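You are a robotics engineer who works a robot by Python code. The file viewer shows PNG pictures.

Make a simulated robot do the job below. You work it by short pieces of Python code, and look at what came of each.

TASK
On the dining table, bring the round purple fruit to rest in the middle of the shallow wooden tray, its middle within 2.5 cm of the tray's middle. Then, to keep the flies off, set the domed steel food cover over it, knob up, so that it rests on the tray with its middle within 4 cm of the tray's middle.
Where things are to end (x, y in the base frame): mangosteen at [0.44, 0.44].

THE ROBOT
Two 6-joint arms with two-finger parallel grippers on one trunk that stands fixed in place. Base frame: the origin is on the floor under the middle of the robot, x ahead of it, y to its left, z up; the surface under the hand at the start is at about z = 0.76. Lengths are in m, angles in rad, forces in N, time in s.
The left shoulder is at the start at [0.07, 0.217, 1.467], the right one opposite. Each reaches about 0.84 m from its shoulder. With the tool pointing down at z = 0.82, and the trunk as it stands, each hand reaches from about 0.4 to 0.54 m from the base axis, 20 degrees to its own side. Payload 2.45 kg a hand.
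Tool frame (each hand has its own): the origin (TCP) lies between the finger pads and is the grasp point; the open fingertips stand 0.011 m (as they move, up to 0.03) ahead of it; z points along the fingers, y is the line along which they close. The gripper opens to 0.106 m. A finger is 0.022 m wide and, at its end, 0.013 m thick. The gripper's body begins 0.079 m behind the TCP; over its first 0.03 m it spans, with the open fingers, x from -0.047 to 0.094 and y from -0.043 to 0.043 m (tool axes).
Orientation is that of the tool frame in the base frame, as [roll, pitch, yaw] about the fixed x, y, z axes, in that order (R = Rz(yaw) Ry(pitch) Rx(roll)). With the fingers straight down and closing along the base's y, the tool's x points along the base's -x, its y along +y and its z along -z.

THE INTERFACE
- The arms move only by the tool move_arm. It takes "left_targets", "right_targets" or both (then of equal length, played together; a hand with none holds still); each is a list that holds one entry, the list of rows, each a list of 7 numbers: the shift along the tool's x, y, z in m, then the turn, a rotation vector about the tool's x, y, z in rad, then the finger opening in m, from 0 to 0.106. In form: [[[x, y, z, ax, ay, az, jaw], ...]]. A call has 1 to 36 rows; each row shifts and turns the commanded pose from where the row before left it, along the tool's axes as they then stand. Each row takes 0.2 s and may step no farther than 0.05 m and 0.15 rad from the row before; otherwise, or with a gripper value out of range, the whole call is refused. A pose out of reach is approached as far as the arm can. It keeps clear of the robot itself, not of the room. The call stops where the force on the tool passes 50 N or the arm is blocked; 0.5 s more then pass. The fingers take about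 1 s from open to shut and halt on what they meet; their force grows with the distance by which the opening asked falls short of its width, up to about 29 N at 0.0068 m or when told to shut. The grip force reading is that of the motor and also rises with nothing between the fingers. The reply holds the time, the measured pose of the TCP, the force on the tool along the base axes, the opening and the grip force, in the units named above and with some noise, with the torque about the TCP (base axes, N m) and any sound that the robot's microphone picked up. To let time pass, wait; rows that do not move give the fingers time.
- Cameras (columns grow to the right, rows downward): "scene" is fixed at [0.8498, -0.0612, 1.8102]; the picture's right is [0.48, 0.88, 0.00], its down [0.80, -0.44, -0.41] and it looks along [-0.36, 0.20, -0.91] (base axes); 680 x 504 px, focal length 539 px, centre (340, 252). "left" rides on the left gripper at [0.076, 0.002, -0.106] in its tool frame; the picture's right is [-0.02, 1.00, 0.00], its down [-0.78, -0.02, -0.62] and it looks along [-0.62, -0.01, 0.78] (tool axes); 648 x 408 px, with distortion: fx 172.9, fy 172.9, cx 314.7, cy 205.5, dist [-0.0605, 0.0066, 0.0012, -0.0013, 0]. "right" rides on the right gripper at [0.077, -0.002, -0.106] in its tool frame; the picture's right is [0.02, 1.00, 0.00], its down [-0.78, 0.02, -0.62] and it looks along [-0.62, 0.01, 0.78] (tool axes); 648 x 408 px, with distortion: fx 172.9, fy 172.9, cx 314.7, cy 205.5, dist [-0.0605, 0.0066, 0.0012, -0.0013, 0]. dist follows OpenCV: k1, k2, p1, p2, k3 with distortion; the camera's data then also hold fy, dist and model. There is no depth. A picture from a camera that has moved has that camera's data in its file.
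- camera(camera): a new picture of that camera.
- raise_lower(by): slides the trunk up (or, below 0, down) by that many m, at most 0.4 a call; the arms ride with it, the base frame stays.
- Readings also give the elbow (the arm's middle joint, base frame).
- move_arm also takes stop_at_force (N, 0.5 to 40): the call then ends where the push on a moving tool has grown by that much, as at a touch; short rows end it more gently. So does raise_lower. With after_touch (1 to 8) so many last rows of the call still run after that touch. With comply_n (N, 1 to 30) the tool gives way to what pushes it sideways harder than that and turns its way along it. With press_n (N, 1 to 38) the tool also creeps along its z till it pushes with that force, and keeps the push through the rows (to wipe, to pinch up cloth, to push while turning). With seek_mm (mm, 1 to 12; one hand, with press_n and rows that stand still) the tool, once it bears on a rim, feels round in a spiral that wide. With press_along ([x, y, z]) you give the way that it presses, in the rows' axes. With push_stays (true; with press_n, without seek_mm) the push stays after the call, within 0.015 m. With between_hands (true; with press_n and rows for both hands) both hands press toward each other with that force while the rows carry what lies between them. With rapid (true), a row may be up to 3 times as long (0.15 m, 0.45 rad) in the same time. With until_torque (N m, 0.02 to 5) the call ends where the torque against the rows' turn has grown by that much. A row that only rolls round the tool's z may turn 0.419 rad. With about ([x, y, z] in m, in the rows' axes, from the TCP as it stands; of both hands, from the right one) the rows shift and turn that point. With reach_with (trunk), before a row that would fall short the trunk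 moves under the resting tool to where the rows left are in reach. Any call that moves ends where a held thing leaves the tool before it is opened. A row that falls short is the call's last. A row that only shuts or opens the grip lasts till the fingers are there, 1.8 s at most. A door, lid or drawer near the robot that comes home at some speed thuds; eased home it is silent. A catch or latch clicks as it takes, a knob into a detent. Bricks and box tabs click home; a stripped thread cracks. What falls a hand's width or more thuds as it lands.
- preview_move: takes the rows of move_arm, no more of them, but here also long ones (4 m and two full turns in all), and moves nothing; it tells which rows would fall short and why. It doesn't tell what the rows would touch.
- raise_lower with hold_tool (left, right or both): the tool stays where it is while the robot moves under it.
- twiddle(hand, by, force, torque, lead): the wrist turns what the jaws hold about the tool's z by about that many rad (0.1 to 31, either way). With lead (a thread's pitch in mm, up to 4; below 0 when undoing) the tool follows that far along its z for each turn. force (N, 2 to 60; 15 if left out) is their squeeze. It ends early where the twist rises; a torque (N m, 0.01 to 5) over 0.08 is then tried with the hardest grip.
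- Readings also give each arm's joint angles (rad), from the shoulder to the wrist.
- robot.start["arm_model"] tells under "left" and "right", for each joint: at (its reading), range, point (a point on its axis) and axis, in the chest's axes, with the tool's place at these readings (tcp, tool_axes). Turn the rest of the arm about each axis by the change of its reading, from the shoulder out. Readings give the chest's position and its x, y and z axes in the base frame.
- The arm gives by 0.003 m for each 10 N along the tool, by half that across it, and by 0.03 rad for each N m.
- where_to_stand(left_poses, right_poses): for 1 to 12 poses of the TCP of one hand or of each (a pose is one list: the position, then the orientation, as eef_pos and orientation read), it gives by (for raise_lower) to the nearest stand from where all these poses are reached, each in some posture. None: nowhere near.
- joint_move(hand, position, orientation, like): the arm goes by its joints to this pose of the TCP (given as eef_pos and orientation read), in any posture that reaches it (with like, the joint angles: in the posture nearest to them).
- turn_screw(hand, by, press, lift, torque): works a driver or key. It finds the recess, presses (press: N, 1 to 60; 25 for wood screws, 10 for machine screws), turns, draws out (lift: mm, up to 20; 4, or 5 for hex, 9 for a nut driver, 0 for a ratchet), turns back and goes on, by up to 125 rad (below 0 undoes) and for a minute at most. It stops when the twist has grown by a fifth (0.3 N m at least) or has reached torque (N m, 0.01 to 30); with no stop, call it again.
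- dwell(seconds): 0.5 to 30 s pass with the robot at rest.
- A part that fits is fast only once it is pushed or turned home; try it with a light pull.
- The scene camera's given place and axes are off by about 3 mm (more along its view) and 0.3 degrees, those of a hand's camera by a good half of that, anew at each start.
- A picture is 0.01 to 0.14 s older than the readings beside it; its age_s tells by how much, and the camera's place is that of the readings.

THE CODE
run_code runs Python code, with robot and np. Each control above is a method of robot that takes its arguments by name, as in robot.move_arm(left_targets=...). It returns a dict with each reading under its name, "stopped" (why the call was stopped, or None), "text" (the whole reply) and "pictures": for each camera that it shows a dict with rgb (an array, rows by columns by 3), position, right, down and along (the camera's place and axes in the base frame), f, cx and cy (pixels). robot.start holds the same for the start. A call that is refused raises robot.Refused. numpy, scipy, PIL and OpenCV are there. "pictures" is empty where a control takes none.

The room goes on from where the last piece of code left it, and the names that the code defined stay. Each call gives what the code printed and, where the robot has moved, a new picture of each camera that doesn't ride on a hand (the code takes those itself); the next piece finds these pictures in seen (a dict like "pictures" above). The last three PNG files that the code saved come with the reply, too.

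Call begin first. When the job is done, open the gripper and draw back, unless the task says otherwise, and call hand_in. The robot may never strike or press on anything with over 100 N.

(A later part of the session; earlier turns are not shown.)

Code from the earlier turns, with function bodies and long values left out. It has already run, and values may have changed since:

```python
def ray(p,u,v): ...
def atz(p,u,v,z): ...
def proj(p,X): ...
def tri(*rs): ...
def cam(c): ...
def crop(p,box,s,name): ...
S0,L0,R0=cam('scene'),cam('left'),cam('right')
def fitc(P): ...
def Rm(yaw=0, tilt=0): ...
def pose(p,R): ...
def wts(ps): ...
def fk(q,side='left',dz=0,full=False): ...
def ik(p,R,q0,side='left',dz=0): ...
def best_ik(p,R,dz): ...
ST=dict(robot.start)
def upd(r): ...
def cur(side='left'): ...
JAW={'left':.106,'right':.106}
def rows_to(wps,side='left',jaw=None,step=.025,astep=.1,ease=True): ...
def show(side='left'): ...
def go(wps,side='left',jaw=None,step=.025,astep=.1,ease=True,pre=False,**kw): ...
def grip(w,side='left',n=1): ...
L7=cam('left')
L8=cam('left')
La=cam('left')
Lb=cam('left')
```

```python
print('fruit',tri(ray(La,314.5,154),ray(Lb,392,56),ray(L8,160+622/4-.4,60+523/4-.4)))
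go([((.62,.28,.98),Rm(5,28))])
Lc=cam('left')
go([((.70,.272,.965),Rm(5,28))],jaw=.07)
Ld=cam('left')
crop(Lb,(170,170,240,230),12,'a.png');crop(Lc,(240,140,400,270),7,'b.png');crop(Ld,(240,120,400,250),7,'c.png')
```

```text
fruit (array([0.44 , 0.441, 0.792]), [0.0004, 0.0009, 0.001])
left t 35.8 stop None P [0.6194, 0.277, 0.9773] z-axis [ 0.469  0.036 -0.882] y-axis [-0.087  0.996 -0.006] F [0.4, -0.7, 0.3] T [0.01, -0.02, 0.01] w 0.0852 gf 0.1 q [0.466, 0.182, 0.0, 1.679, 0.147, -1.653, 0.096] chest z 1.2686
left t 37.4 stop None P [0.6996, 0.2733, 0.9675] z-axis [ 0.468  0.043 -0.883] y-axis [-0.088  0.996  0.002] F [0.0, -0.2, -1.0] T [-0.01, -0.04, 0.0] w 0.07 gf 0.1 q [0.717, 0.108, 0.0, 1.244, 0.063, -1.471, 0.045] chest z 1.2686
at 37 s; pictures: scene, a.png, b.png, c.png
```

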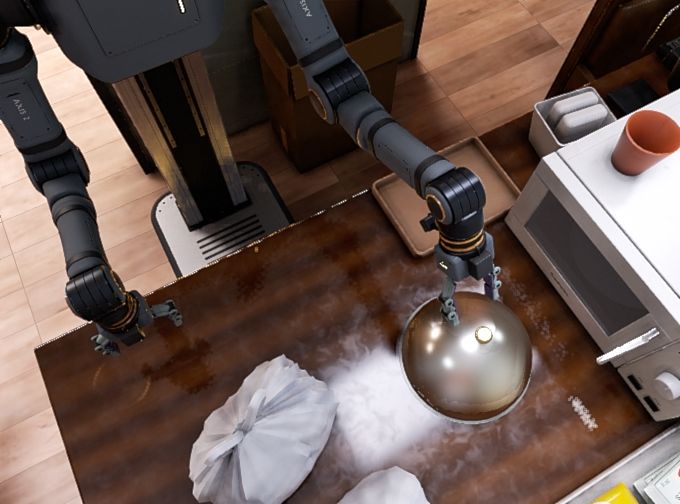

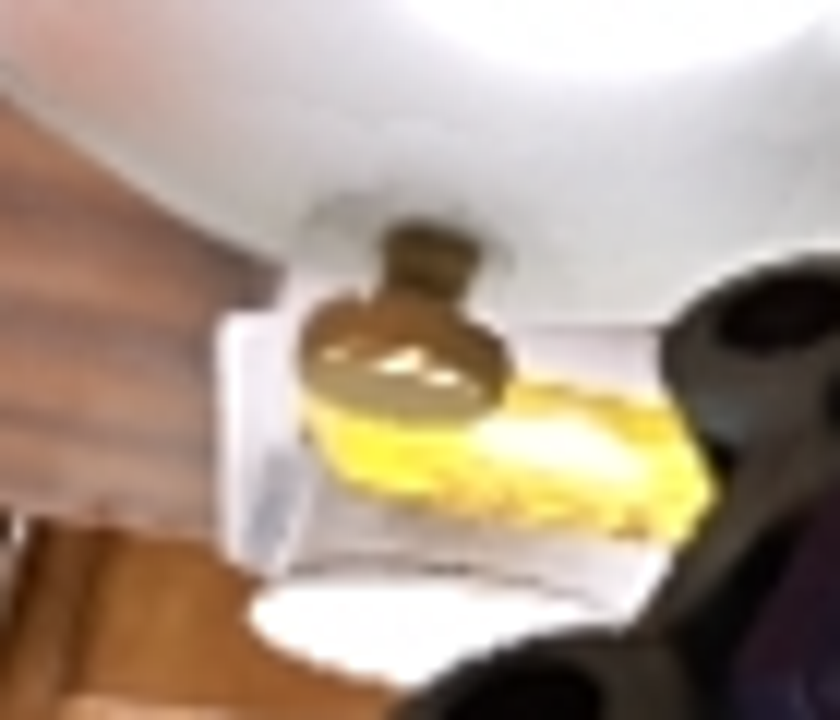

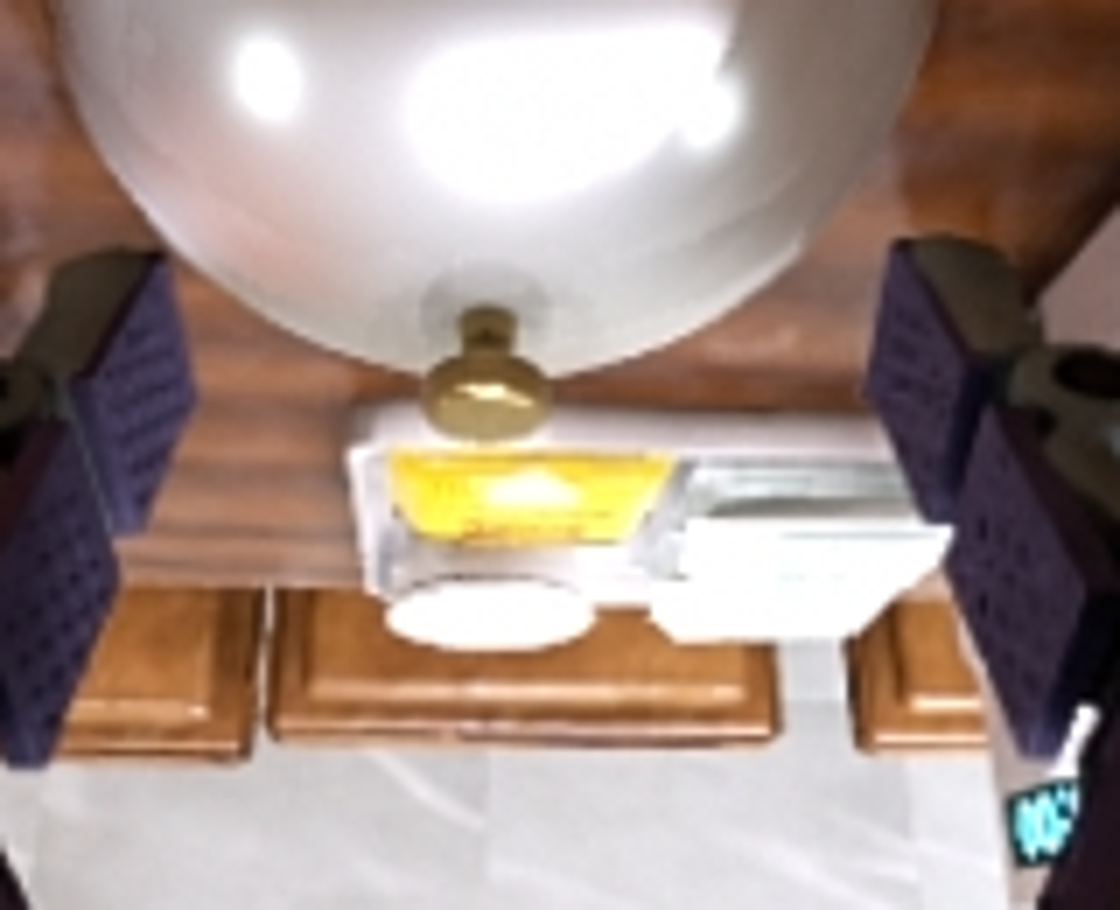

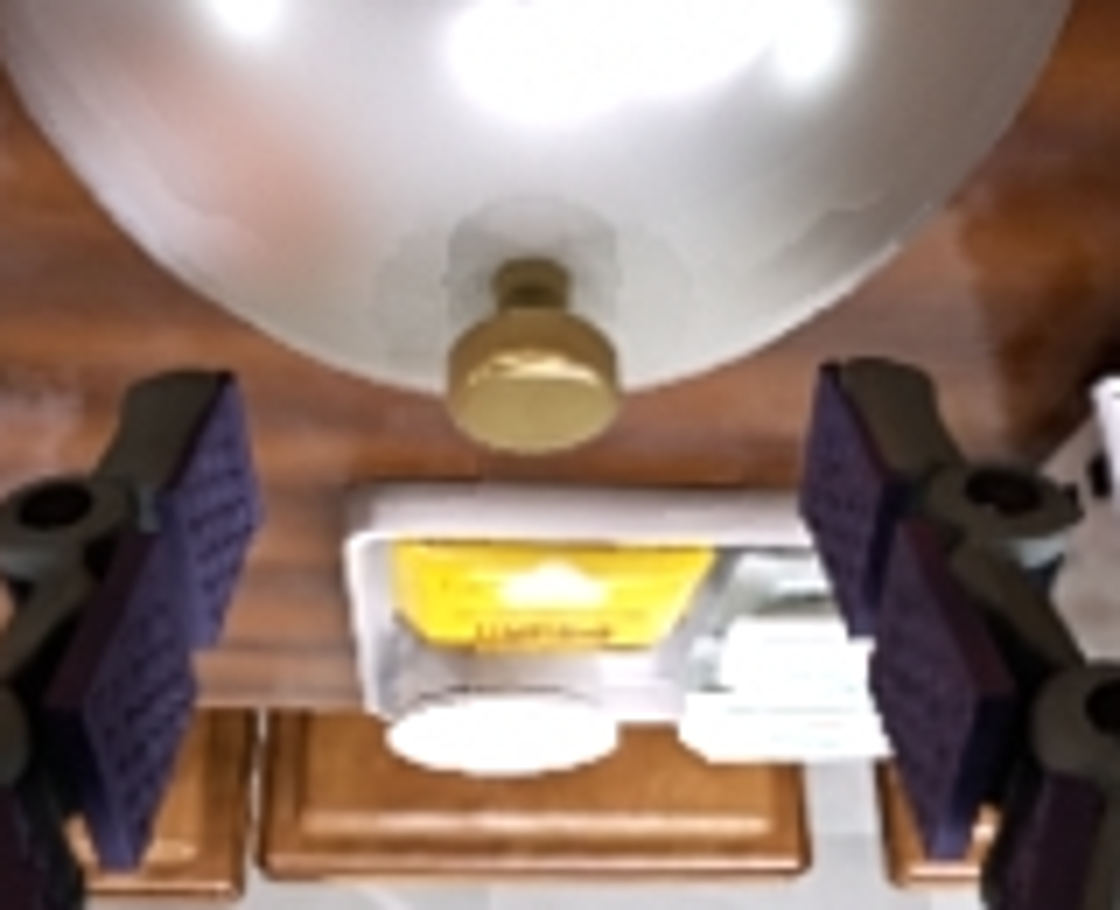

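```python
def px(box,s,u,v): return box[0]+u/s-.5,box[1]+v/s-.5
kb=ray(Lb,*px((170,170),12,407,358));kc=ray(Lc,*px((240,140),7,487,396));kd=ray(Ld,*px((240,120),7,534,381))
K,res=tri(kb,kc,kd);print(K.tolist(),res)
K2,res=tri(kb,kc,kd,ray(S0,*px((380,270),6,624,388)),ray(R0,*px((420,150),5,528,502)));print(K2.tolist(),res)
print('stem base',tri(ray(Lb,*px((170,170),12,433,245)),ray(Lc,*px((240,140),7,487,320)),ray(Ld,*px((240,120),7,533,278))))
print('top',tri(ray(Lb,*px((170,170),12,403,393)),ray(Lc,*px((240,140),7,487,416)),ray(Ld,*px((240,120),7,534,410))))
d=(K-Ld['position'])@Ld['along'];print('dia',172/7/172.9*d,'stem',72/7/172.9*(d+.01))
# fingertip pad corners in the tool frame (jaw .07)
P,R=cur()
for u,v in [(233,373),(262,515),(218,640),(165,495),(822,365),(800,510),(855,635),(893,485)]:
    o,dd=ray(Ld,*px((240,120),7,u,v)); o=R.T@(o-P);dd=R.T@dd
    y=-.035 if u<500 else .035
    print((o+dd*(y-o[1])/dd[1]).round(4).tolist())
```

```text
[0.7619, 0.28, 0.9044] [0.0003, 0.0005, 0.0002]
[0.7494, 0.2783, 0.9102] [0.0026, 0.0011, 0.0022, 0.004, 0.002]
stem base (array([0.755, 0.28 , 0.887]), [0.0004, 0.0006, 0.0003])
top (array([0.764, 0.28 , 0.909]), [0.0007, 0.0006, 0.0002])
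dia 0.030333164240271 stem 0.013292497463438815
[0.0083, -0.035, 0.0256]
[-0.0133, -0.035, 0.0267]
[-0.0117, -0.035, -0.001]
[0.0117, -0.035, -0.0064]
[0.0108, 0.035, 0.0201]
[-0.0101, 0.035, 0.0209]
[-0.0057, 0.035, -0.009]
[0.0148, 0.035, -0.0117]
at 37 s; pictures: none, as the robot has not moved
```

```python
go([((.745,.278,.985),Rm(5,28))])
Le=cam('left');crop(Le,(240,80,400,210),7,'a.png')
print(proj(Le,[K,K2]))
```

```text
left t 38.5 stop None P [0.7465, 0.2776, 0.9857] z-axis [ 0.468  0.043 -0.883] y-axis [-0.088  0.996  0.002] F [0.0, 0.0, 0.3] T [0.0, 0.03, -0.02] w 0.07 gf 0.0 q [0.927, 0.101, 0.0, 0.934, 0.049, -1.37, 0.024] chest z 1.269
[[313.937 134.262]
 [313.057 128.7  ]]
at 38 s; pictures: scene, a.png
```

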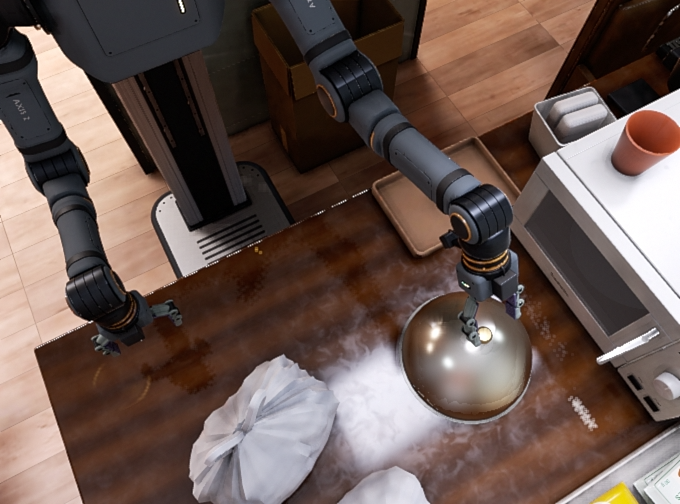

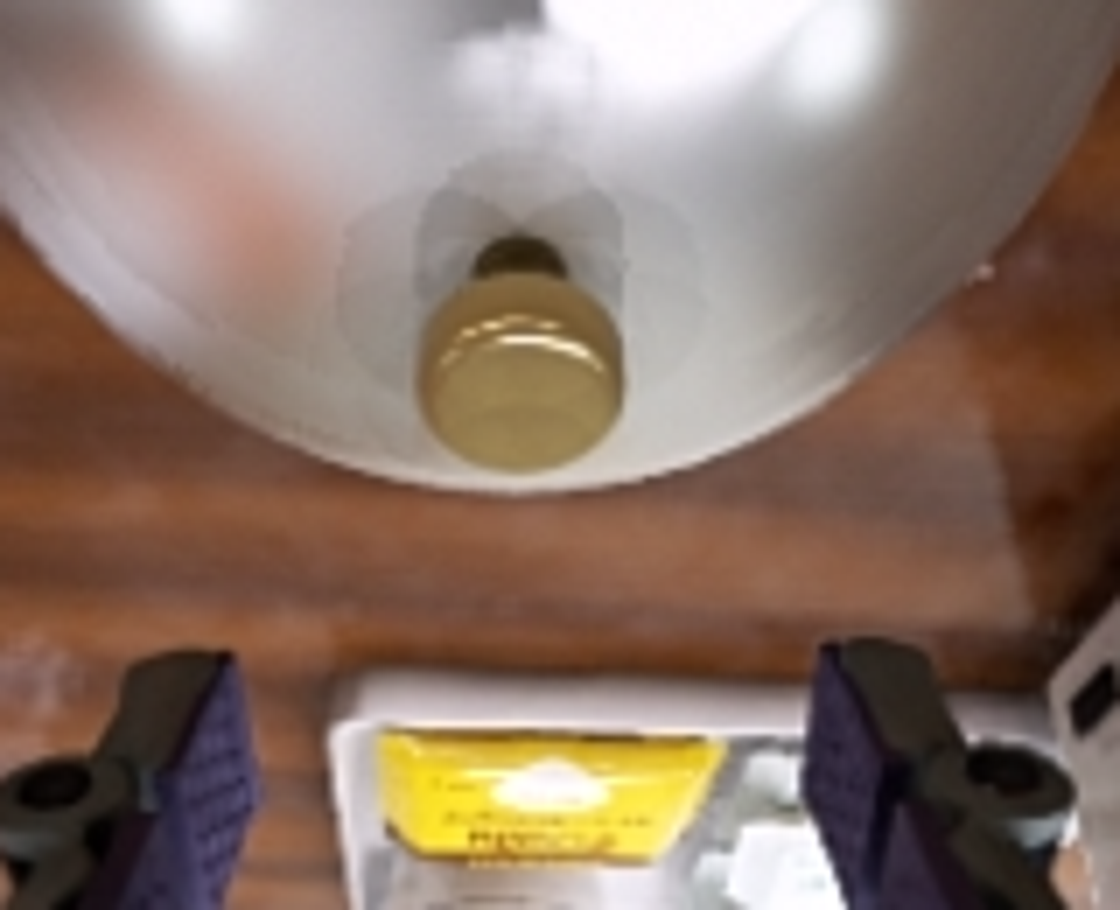

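```python
ke=ray(Le,*px((240,80),7,521,371))
K,res=tri(kb,kc,kd,ke);print(K.tolist(),res)
print('stem base',tri(ray(Lb,*px((170,170),12,433,245)),ray(Lc,*px((240,140),7,487,320)),ray(Ld,*px((240,120),7,533,278)),ray(Le,*px((240,80),7,520,268))))
Rg=Rm(5,28)
G=K-0.012*Rg[:,2]; print(G)
go([(G-.035*Rg[:,2],Rg)],jaw=.06,step=.015)
go([(G,Rg)],step=.008,stop_at_force=4)
Lf=cam('left');crop(Lf,(240,120,400,250),7,'a.png')
```

```text
[0.7584, 0.2799, 0.9061] [0.0007, 0.0006, 0.0004, 0.0004]
stem base (array([0.756, 0.28 , 0.887]), [0.0003, 0.0006, 0.0004, 0.0001])
[0.753 0.279 0.917]
left t 40.4 stop None P [0.7353, 0.278, 0.9474] z-axis [ 0.468  0.042 -0.883] y-axis [-0.086  0.996  0.002] F [-0.2, 0.0, 0.3] T [-0.03, -0.01, -0.01] w 0.0602 gf 0.2 q [0.845, 0.103, 0.0, 0.96, 0.056, -1.314, 0.026] chest z 1.269
left t 42.4 stop None P [0.7548, 0.279, 0.9168] z-axis [ 0.468  0.042 -0.883] y-axis [-0.086  0.996  0.002] F [-0.6, -0.5, -0.7] T [0.0, 0.01, 0.02] w 0.0602 gf 0.1 q [0.937, 0.094, 0.0, 0.705, 0.045, -1.152, 0.017] chest z 1.269
at 42 s; pictures: scene, a.png
```

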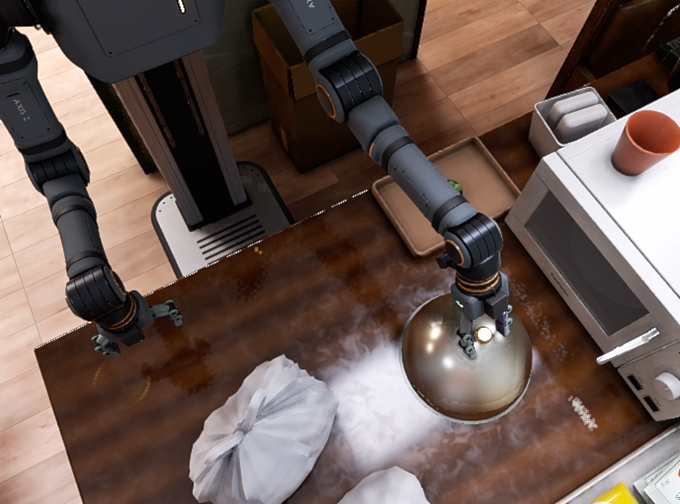

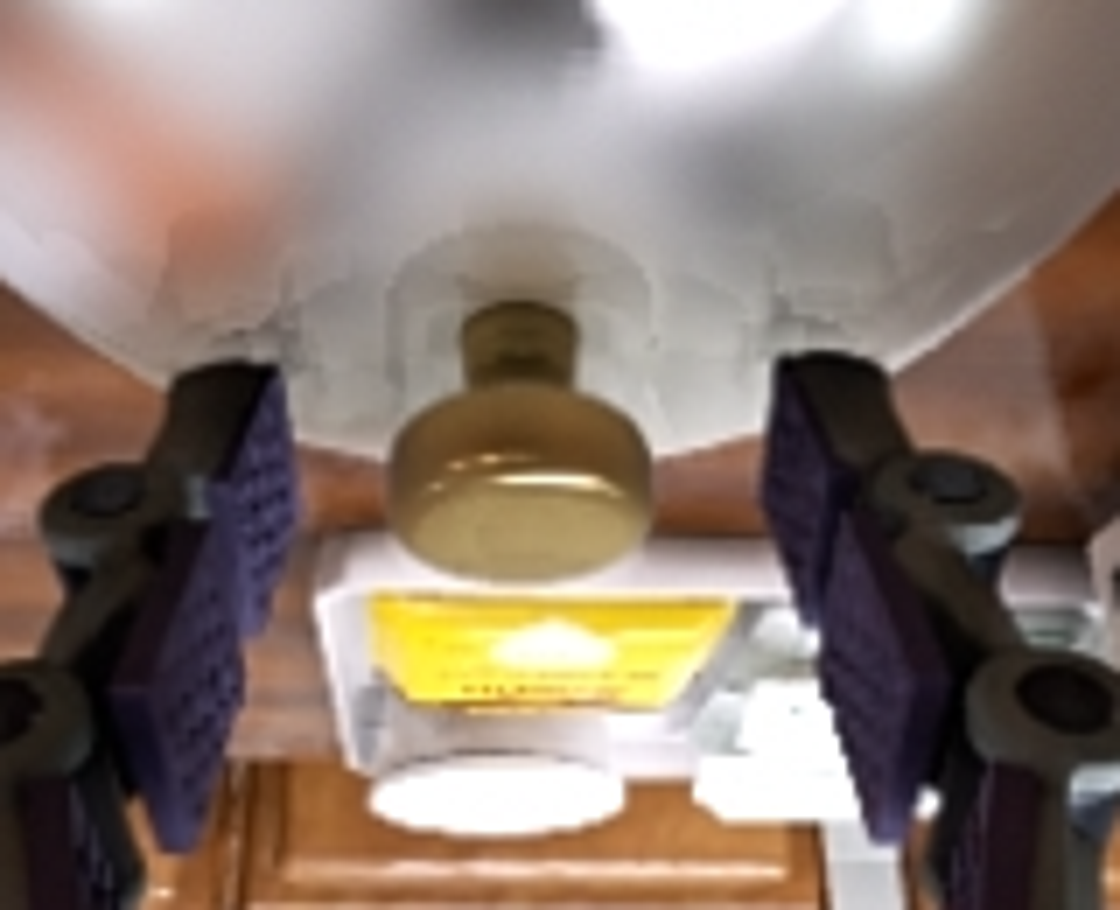

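```python
go([((.7535,.278,.917),Rg)],step=.008)
grip(.04,n=2); grip(.031,n=2); grip(.0,n=3)
Lg=cam('left');crop(Lg,(240,120,400,250),7,'a.png')
PG,RG=cur()
go([(PG+[0,0,.02],Rg)],step=.005)
upd(robot.dwell(seconds=1));show()
Lh=cam('left');crop(Lh,(240,120,400,250),7,'b.png');crop(Lh,(0,0,648,408),2,'c.png')
```

```text
left t 42.9 stop None P [0.7536, 0.2783, 0.9172] z-axis [ 0.463  0.038 -0.886] y-axis [-0.089  0.996 -0.004] F [-0.1, -0.1, -0.3] T [-0.01, 0.02, 0.01] w 0.0602 gf 0.1 q [0.937, 0.096, 0.0, 0.703, 0.054, -1.157, 0.016] chest z 1.269
left t 43.8 stop None P [0.7537, 0.278, 0.9173] z-axis [ 0.463  0.038 -0.886] y-axis [-0.089  0.996 -0.004] F [-0.4, -0.8, -0.9] T [-0.02, 0.02, -0.03] w 0.0401 gf 0.1 q [0.941, 0.096, 0.0, 0.7, 0.054, -1.157, 0.016] chest z 1.269
left t 44.6 stop None P [0.7532, 0.2784, 0.9171] z-axis [ 0.466  0.033 -0.884] y-axis [-0.086  0.996 -0.008] F [0.4, 0.3, 0.7] T [0.01, 0.0, -0.02] w 0.0311 gf 0.0 q [0.929, 0.098, 0.0, 0.717, 0.061, -1.157, 0.016] chest z 1.269
left t 45.8 stop None P [0.7535, 0.278, 0.9176] z-axis [ 0.466  0.033 -0.884] y-axis [-0.086  0.996 -0.008] F [1.3, -0.7, 1.4] T [-0.09, -0.02, -0.07] w 0.0292 gf 28.7 q [0.93, 0.098, 0.0, 0.716, 0.059, -1.157, 0.016] chest z 1.269
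left t 47.6 stop None P [0.7534, 0.2787, 0.9359] z-axis [ 0.467  0.037 -0.883] y-axis [-0.086  0.996 -0.003] F [-0.5, 0.6, 1.6] T [0.09, -0.01, 0.02] w 0.0298 gf 1.8 q [0.932, 0.096, 0.0, 0.773, 0.051, -1.213, 0.019] chest z 1.269
left t 48.7 stop None P [0.7534, 0.2786, 0.9359] z-axis [ 0.47   0.04  -0.882] y-axis [-0.087  0.996 -0.001] F [-1.6, 1.0, 0.8] T [0.04, -0.01, 0.06] w 0.0286 gf 29.5 q [0.932, 0.096, 0.0, 0.773, 0.051, -1.213, 0.019] chest z 1.269
at 49 s; pictures: scene, a.png, b.png, c.png
```

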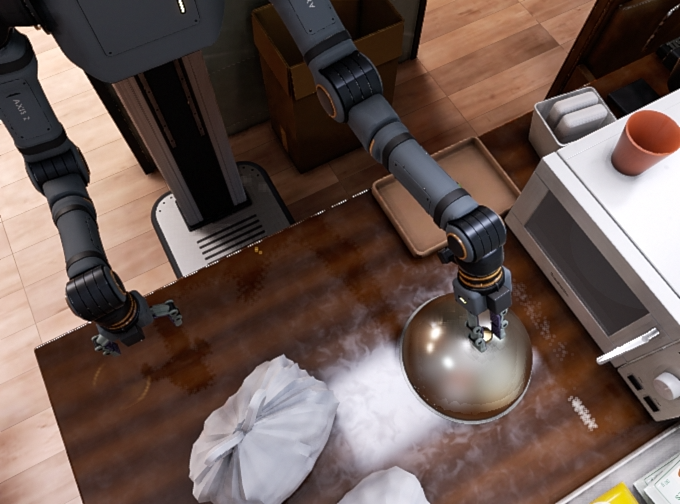

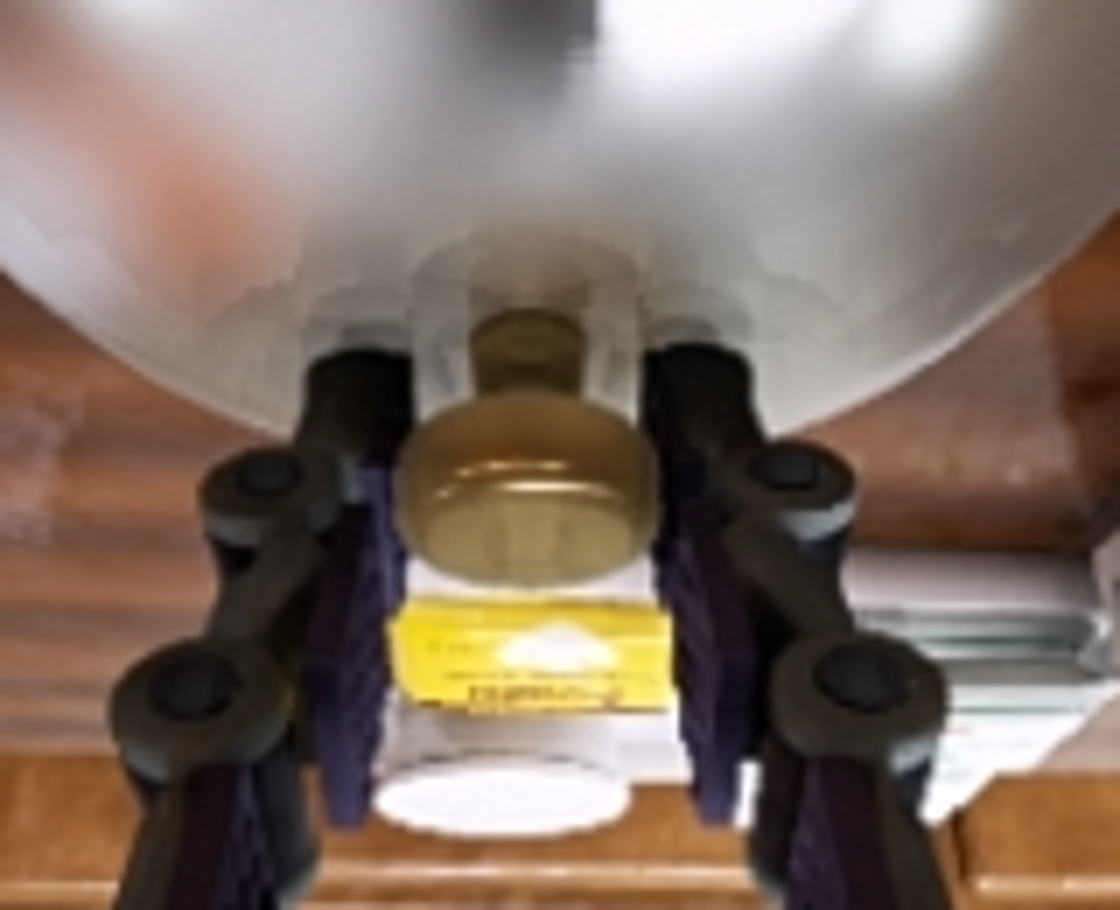

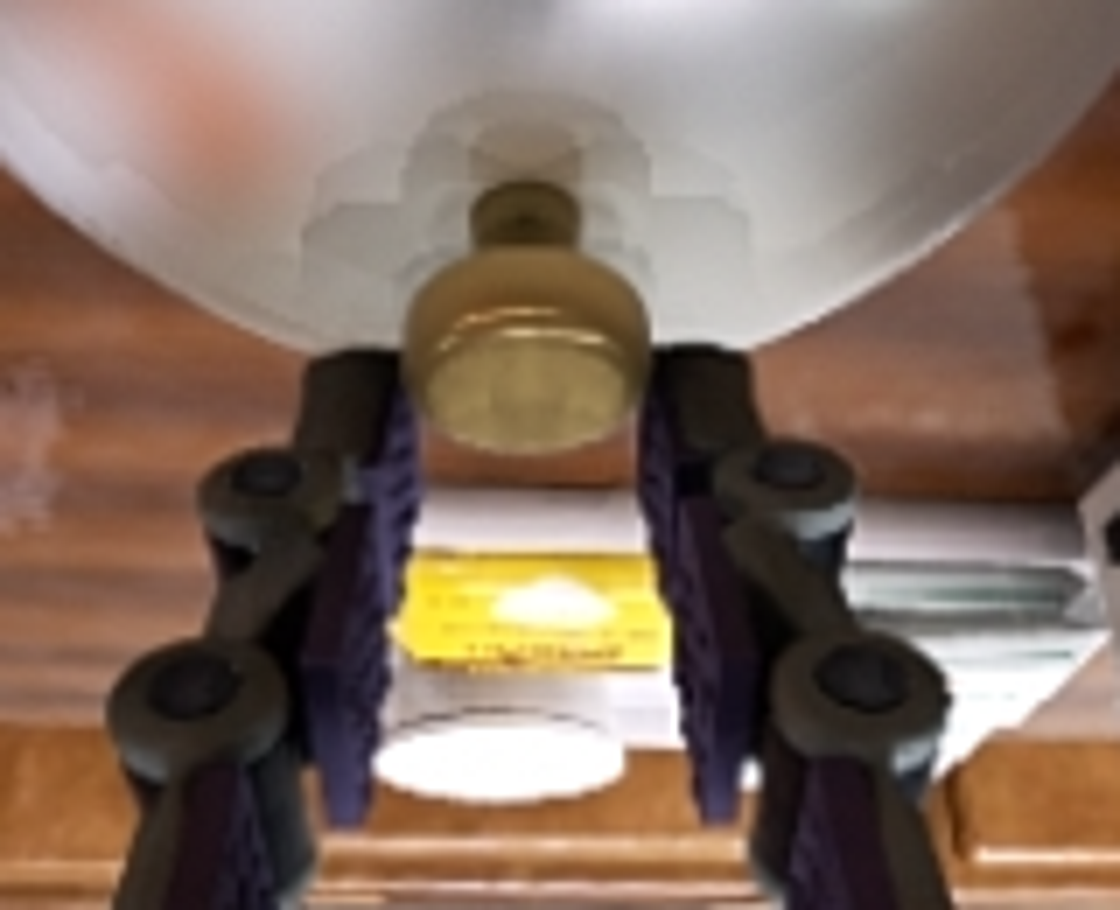

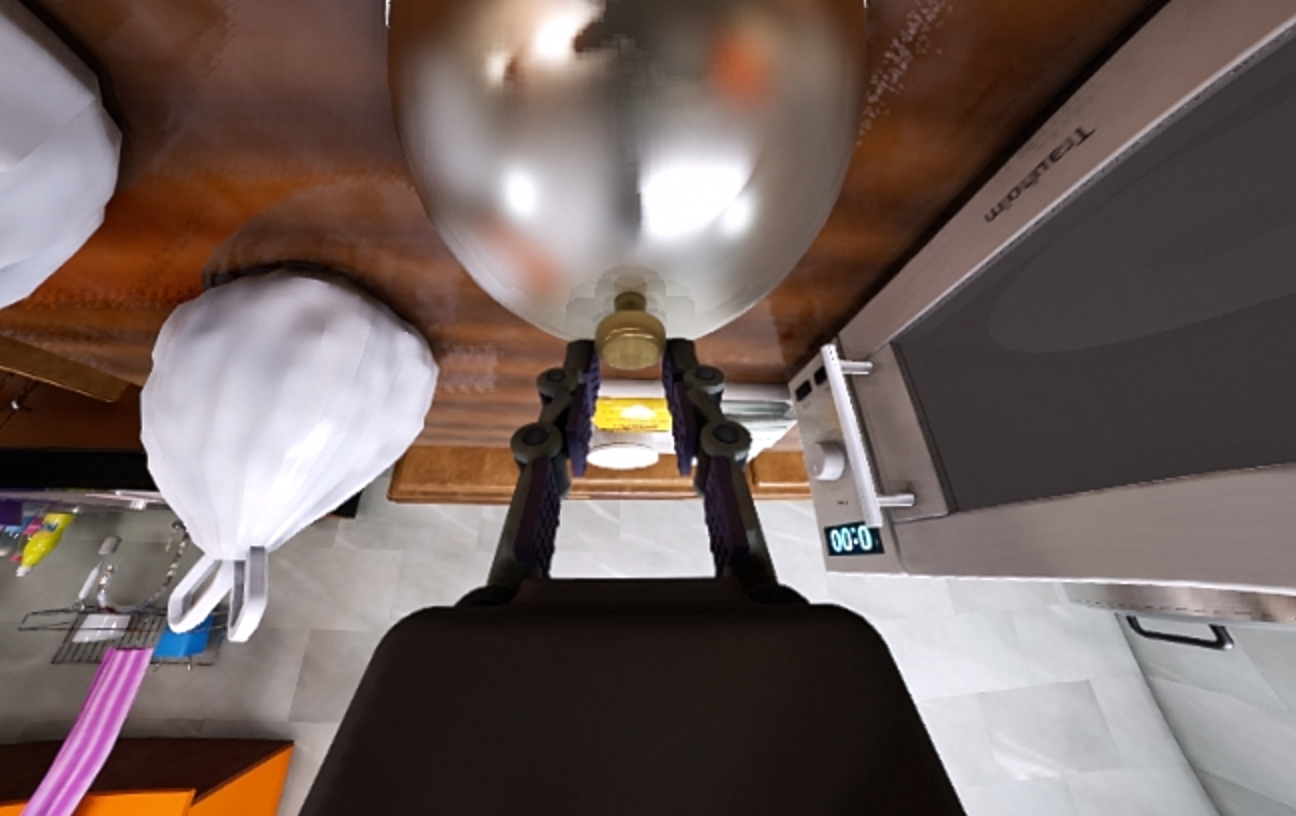

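```python
print(ST['text'])
grip(.05,n=2)
go([((.7535,.278,.9165),Rg)],step=.008,stop_at_force=4)
Li=cam('left');crop(Li,(240,120,400,250),7,'a.png')
grip(.034,n=2); r=grip(0.,n=3); print(r['text'])
for i in range(3):
    upd(robot.dwell(seconds=.5));show()
Lj=cam('left');crop(Lj,(240,120,400,250),7,'b.png')
```

```text
clock: 48.7
left_eef_pos: [0.7534, 0.2786, 0.9359]
left_orientation: [-3.14, 0.491, -3.054]
left_contact_force: [-1.6, 1.0, 0.8]
left_mean force: [0.09, 0.21, 0.32]
left_ft_torque: [0.04, -0.01, 0.06]
left_width: 0.0286
left_finger_force: 29.5
left_joint angles: [0.932, 0.096, 0.0, 0.773, 0.051, -1.213, 0.019]
left_elbow: [0.3259, 0.2454, 1.1153]
right_eef_pos: [0.45, -0.2398, 0.849]
right_orientation: [3.138, 0.003, 3.142]
right_contact_force: [-0.5, 0.6, 0.7]
right_mean force: [-0.05, 0.13, -0.13]
right_ft_torque: [0.01, -0.04, -0.01]
right_width: 0.1059
right_finger_force: 0.2
right_joint angles: [0.119, 0.103, 0.0, 1.826, 0.115, -1.939, 0.03]
right_elbow: [0.1347, -0.2499, 0.9783]
trunk travel left (down, up): [-0.741, 0.199]
chest position: [0.0039, 0.0013, 1.269]
chest axes: [[1.0, 0.0, -0.0034], [0.0, 1.0, -0.0001], [0.0034, 0.0001, 1.0]]
left t 49.5 stop None P [0.7529, 0.2788, 0.9356] z-axis [ 0.467  0.039 -0.883] y-axis [-0.087  0.996 -0.001] F [0.1, -0.1, 0.1] T [-0.01, -0.01, -0.01] w 0.0501 gf 0.0 q [0.93, 0.098, 0.0, 0.775, 0.051, -1.216, 0.019] chest z 1.269
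left t 51.0 stop None P [0.7531, 0.2788, 0.9187] z-axis [ 0.468  0.048 -0.882] y-axis [-0.09   0.996  0.007] F [-1.2, 0.3, -0.3] T [-0.03, -0.01, 0.04] w 0.0501 gf 0.1 q [0.927, 0.093, 0.0, 0.721, 0.04, -1.155, 0.019] chest z 1.269
left t 51.7 stop None P [0.753, 0.2788, 0.9188] z-axis [ 0.468  0.048 -0.882] y-axis [-0.09   0.996  0.007] F [-0.4, 1.1, -0.1] T [-0.01, 0.0, 0.05] w 0.034 gf 0.1 q [0.929, 0.093, 0.0, 0.721, 0.04, -1.157, 0.019] chest z 1.269
left t 52.9 stop None P [0.7531, 0.2783, 0.9181] z-axis [ 0.467  0.048 -0.883] y-axis [-0.088  0.996  0.008] F [-1.0, -0.9, 0.4] T [0.11, -0.01, -0.03] w 0.0292 gf 28.2 q [0.93, 0.091, 0.0, 0.719, 0.038, -1.159, 0.019] chest z 1.269
clock: 52.9
left_eef_pos: [0.7531, 0.2783, 0.9181]
left_orientation: [3.133, 0.489, -3.058]
left_contact_force: [-1.0, -0.9, 0.4]
left_mean force: [-0.18, -0.07, 0.21]
left_ft_torque: [0.11, -0.01, -0.03]
left_width: 0.0292
left_finger_force: 28.2
left_joint angles: [0.93, 0.091, 0.0, 0.719, 0.038, -1.159, 0.019]
left_elbow: [0.3267, 0.2474, 1.1184]
right_eef_pos: [0.4499, -0.2399, 0.8491]
right_orientation: [3.138, 0.003, 3.142]
right_contact_force: [-0.4, -0.8, -0.5]
right_mean force: [0.06, 0.15, -0.29]
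right_ft_torque: [0.0, 0.0, 0.04]
right_width: 0.1059
right_finger_force: 0.1
right_joint angles: [0.12, 0.103, 0.0, 1.826, 0.115, -1.939, 0.03]
right_elbow: [0.1347, -0.2499, 0.9783]
left joints allow a turn about the tool's z of: [2.967, -2.967]
trunk travel left (down, up): [-0.741, 0.199]
chest position: [0.0036, 0.0012, 1.269]
chest axes: [[1.0, 0.0001, -0.0031], [-0.0001, 1.0, -0.0001], [0.0031, 0.0001, 1.0]]
left t 53.4 stop None P [0.7532, 0.2782, 0.9181] z-axis [ 0.467  0.048 -0.883] y-axis [-0.088  0.996  0.008] F [-0.7, 0.3, 1.9] T [0.13, 0.02, 0.19] w 0.0292 gf 28.8 q [0.929, 0.091, 0.0, 0.719, 0.038, -1.159, 0.019] chest z 1.269
left t 53.9 stop None P [0.7532, 0.2782, 0.9181] z-axis [ 0.467  0.048 -0.883] y-axis [-0.088  0.996  0.008] F [-0.2, 1.3, 0.7] T [-0.16, -0.01, -0.15] w 0.0292 gf 28.9 q [0.929, 0.091, 0.0, 0.719, 0.038, -1.159, 0.019] chest z 1.269
left t 54.4 stop None P [0.7532, 0.2782, 0.9181] z-axis [ 0.469  0.051 -0.882] y-axis [-0.09   0.996  0.01 ] F [0.4, 0.9, 0.8] T [-0.19, -0.02, -0.1] w 0.0292 gf 29.1 q [0.929, 0.091, 0.0, 0.721, 0.038, -1.159, 0.019] chest z 1.269
at 54 s; pictures: scene, a.png, b.png
```

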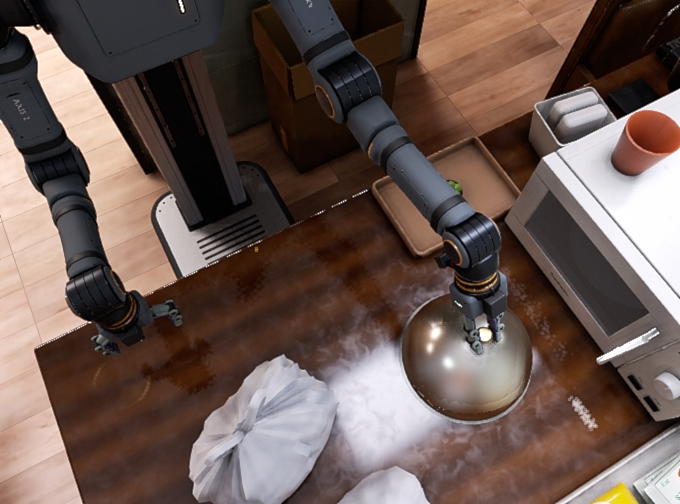

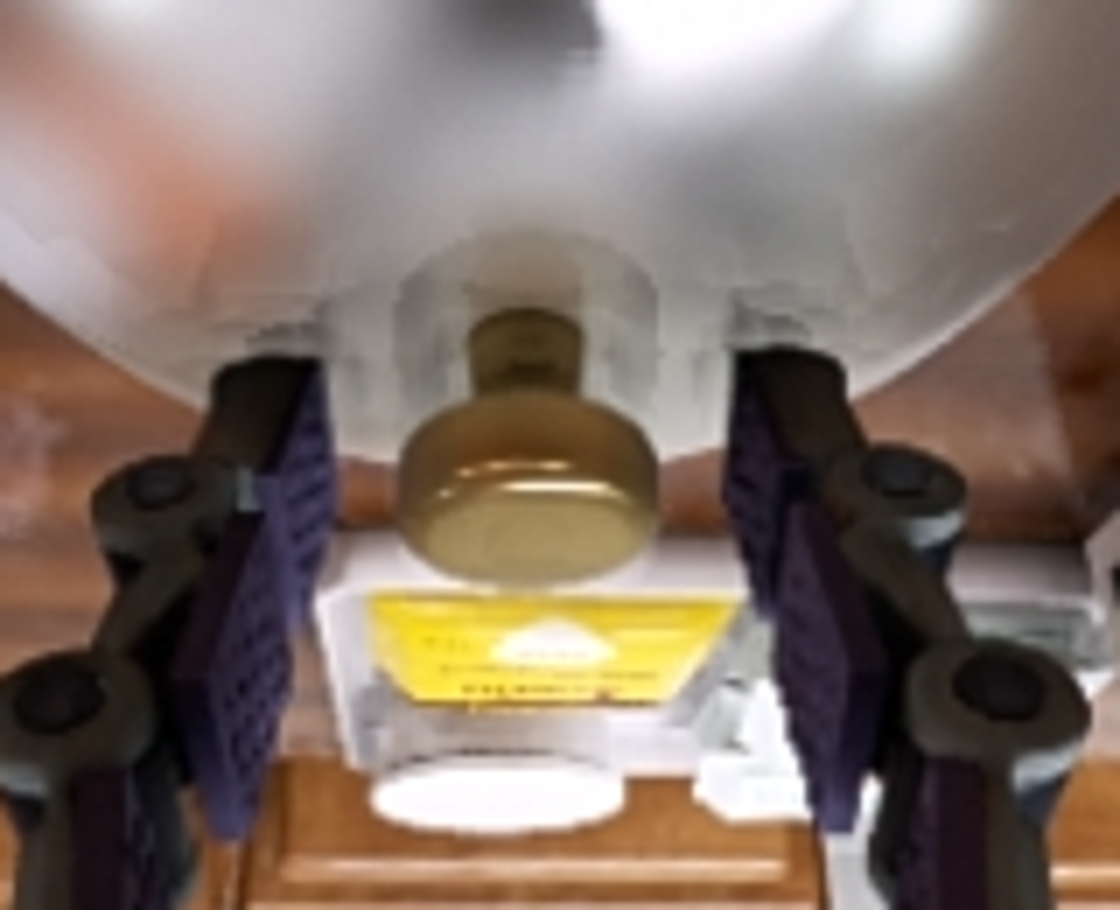

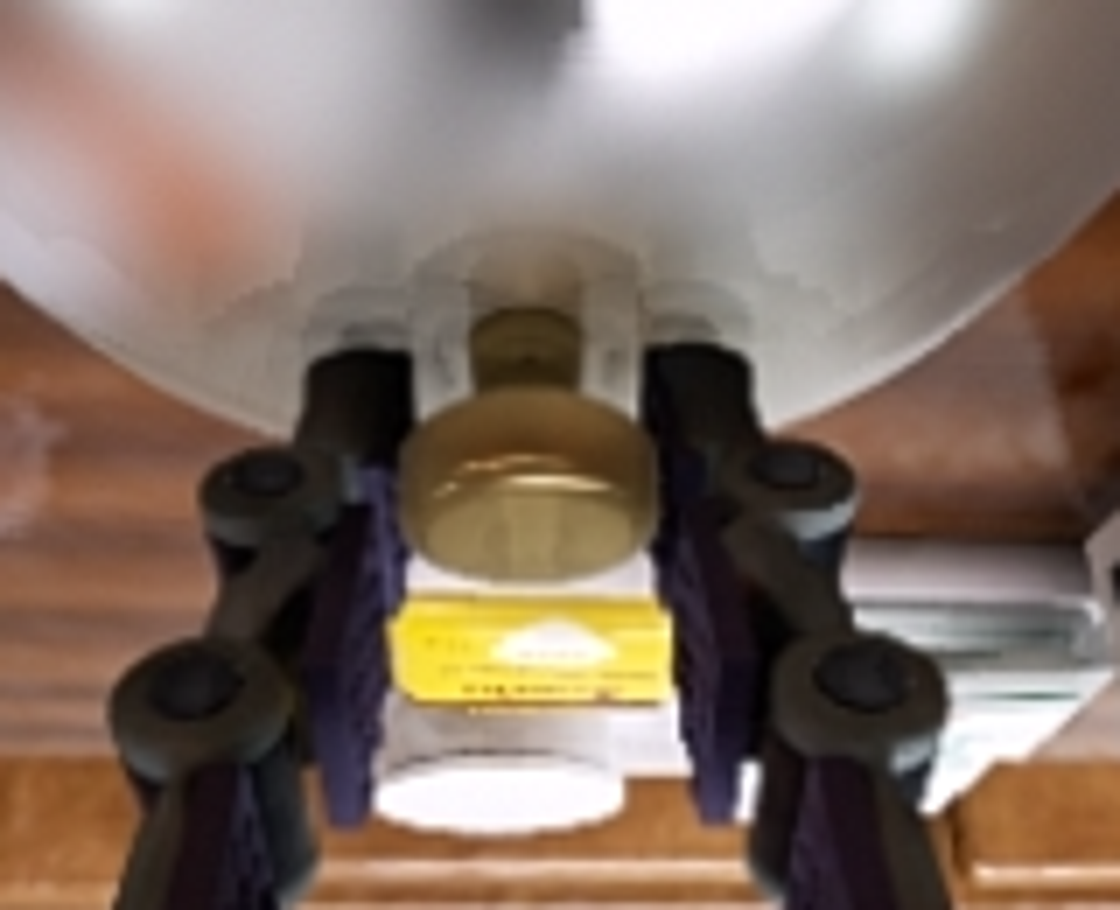

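```python
def rel(d,side='left',n=1,**kw):
    P,R=cur(side); v=R.T@np.array(d)/n
    r=upd(robot.move_arm(**{side+'_targets':[[[float(v[0]),float(v[1]),float(v[2]),0,0,0,JAW[side]]]*n]},**kw)); return r
for i in range(3):
    r=rel([0,0,.003]); a=(r['left_width'],r['left_finger_force'],r['stopped'])
    r=upd(robot.dwell(seconds=.5)); print(a,r['left_eef_pos'],r['left_mean force'],r['left_width'],r['left_finger_force'],[l for l in r['text'].split('\n') if 'sound' in l or 'heard' in l])
Lk=cam('left');crop(Lk,(240,120,400,250),7,'b.png')
```

```text
(0.0292, 28.4, None) [0.754, 0.2774, 0.9193] [0.26, 0.03, -3.26] 0.0292 29.1 []
(0.0292, 29.3, None) [0.7546, 0.2794, 0.9223] [-0.21, 0.08, -3.37] 0.0292 28.4 []
(0.0292, 28.9, None) [0.7525, 0.2785, 0.9274] [0.36, -0.03, -3.35] 0.0292 29.1 []
at 58 s; pictures: scene, b.png
```

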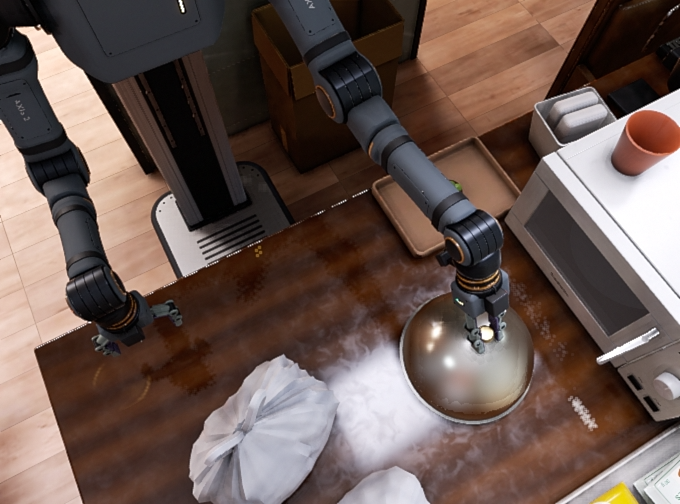

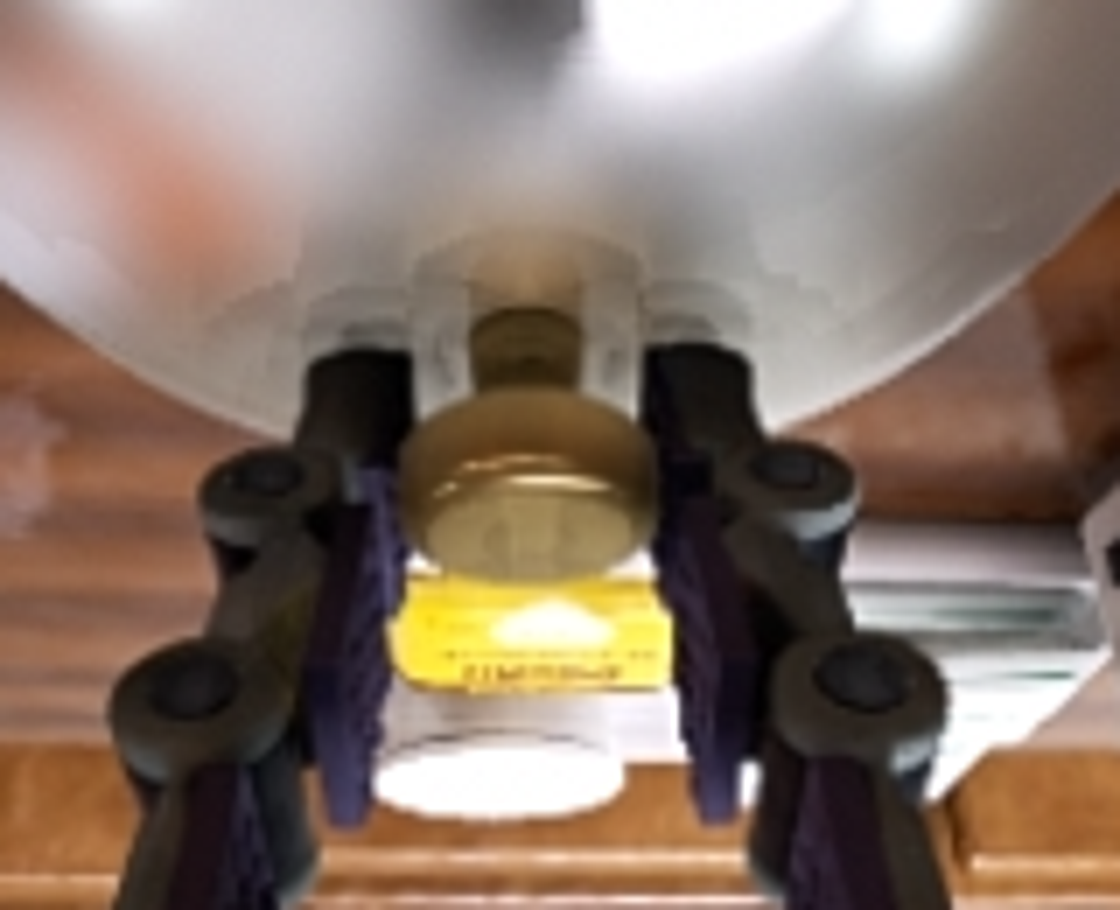

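```python
def chk(t=.5):
    r=upd(robot.dwell(seconds=t)); print('  mean F',r['left_mean force'],'w',r['left_width'],'gf',r['left_finger_force'],'P',r['left_eef_pos']); return r
r=go([((.753,.278,.94),Rg)],step=.005); print([l for l in r['text'].split('\n') if not l.startswith(('left_','right_','chest','trunk','clock'))])
chk(2)
KO=Rg.T@np.array([.0043,.0015,-.012])
Rp=Rm(55,28)
def tcp_for(x,y,z,R):
    o=R@KO; return np.array([x-o[0],y-o[1],z])
path=[((.68,.275,.965),Rm(8,28)),((.58,.29,1.003),Rm(22,28)),((.47,.34,1.003),Rm(45,28)),(tcp_for(.432,.428,1.003,Rp),Rp),(tcp_for(.432,.428,.94,Rp),Rp)]
go(path,pre=True,step=.03)
q=ST['left_joint angles']
for p,R in path:
    q,e,m=ik(np.array(p),R,q,dz=-.198);print(q,round(e,4),round(m,2))
```

```text
left t 59.2 stop None P [0.7537, 0.2774, 0.9399] z-axis [ 0.47   0.043 -0.882] y-axis [-0.088  0.996  0.001] F [0.5, -0.5, -2.7] T [0.0, 0.01, 0.04] w 0.0292 gf 29.2 q [0.927, 0.094, 0.0, 0.791, 0.045, -1.223, 0.021] chest z 1.2702
["left joints allow a turn about the tool's z of: [2.967, -2.967]"]
  mean F [0.05, -0.14, -3.04] w 0.0292 gf 28.6 P [0.7537, 0.2775, 0.9398]
24 every row is in reach
[ 0.652  0.11   0.     1.337  0.043 -1.504  0.102] 0.0 0.5
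[ 0.422  0.146  0.     1.837 -0.032 -1.802  0.341] 0.0 0.21
[ 0.165  0.381  0.     2.178  0.039 -1.995  0.811] 0.0 0.01
[-0.095  1.213  0.     2.2    0.732 -1.674  1.491] 0.0 0.31
[-0.152  0.937  0.     2.124  0.461 -1.653  1.341] 0.0 0.35
at 61 s; pictures: scene
```

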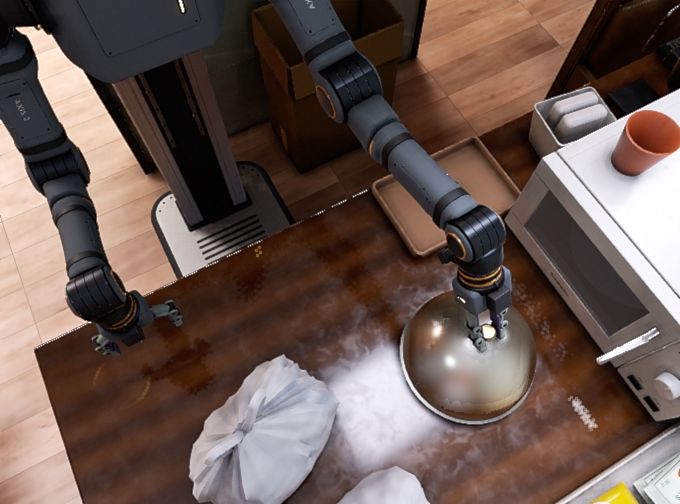

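```python
go([((.69,.275,.95),Rm(8,28)),((.60,.29,1.003),Rm(18,28))],step=.012,astep=.05)
chk()
Lm=cam('left');crop(Lm,(0,0,648,408),2,'a.png')
Rr=cam('right');crop(Rr,(324,0,648,300),3,'b.png')
```

```text
left t 65.1 stop None P [0.5995, 0.2905, 1.003] z-axis [ 0.443  0.145 -0.885] y-axis [-0.311  0.951  0.001] F [-0.2, 0.1, -3.2] T [0.0, 0.01, 0.0] w 0.0292 gf 29.1 q [0.466, 0.159, 0.0, 1.775, 0.014, -1.772, 0.284] chest z 1.2694
  mean F [0.13, 0.18, -3.12] w 0.0292 gf 28.7 P [0.5998, 0.2903, 1.003]
at 66 s; pictures: scene, a.png, b.png
```

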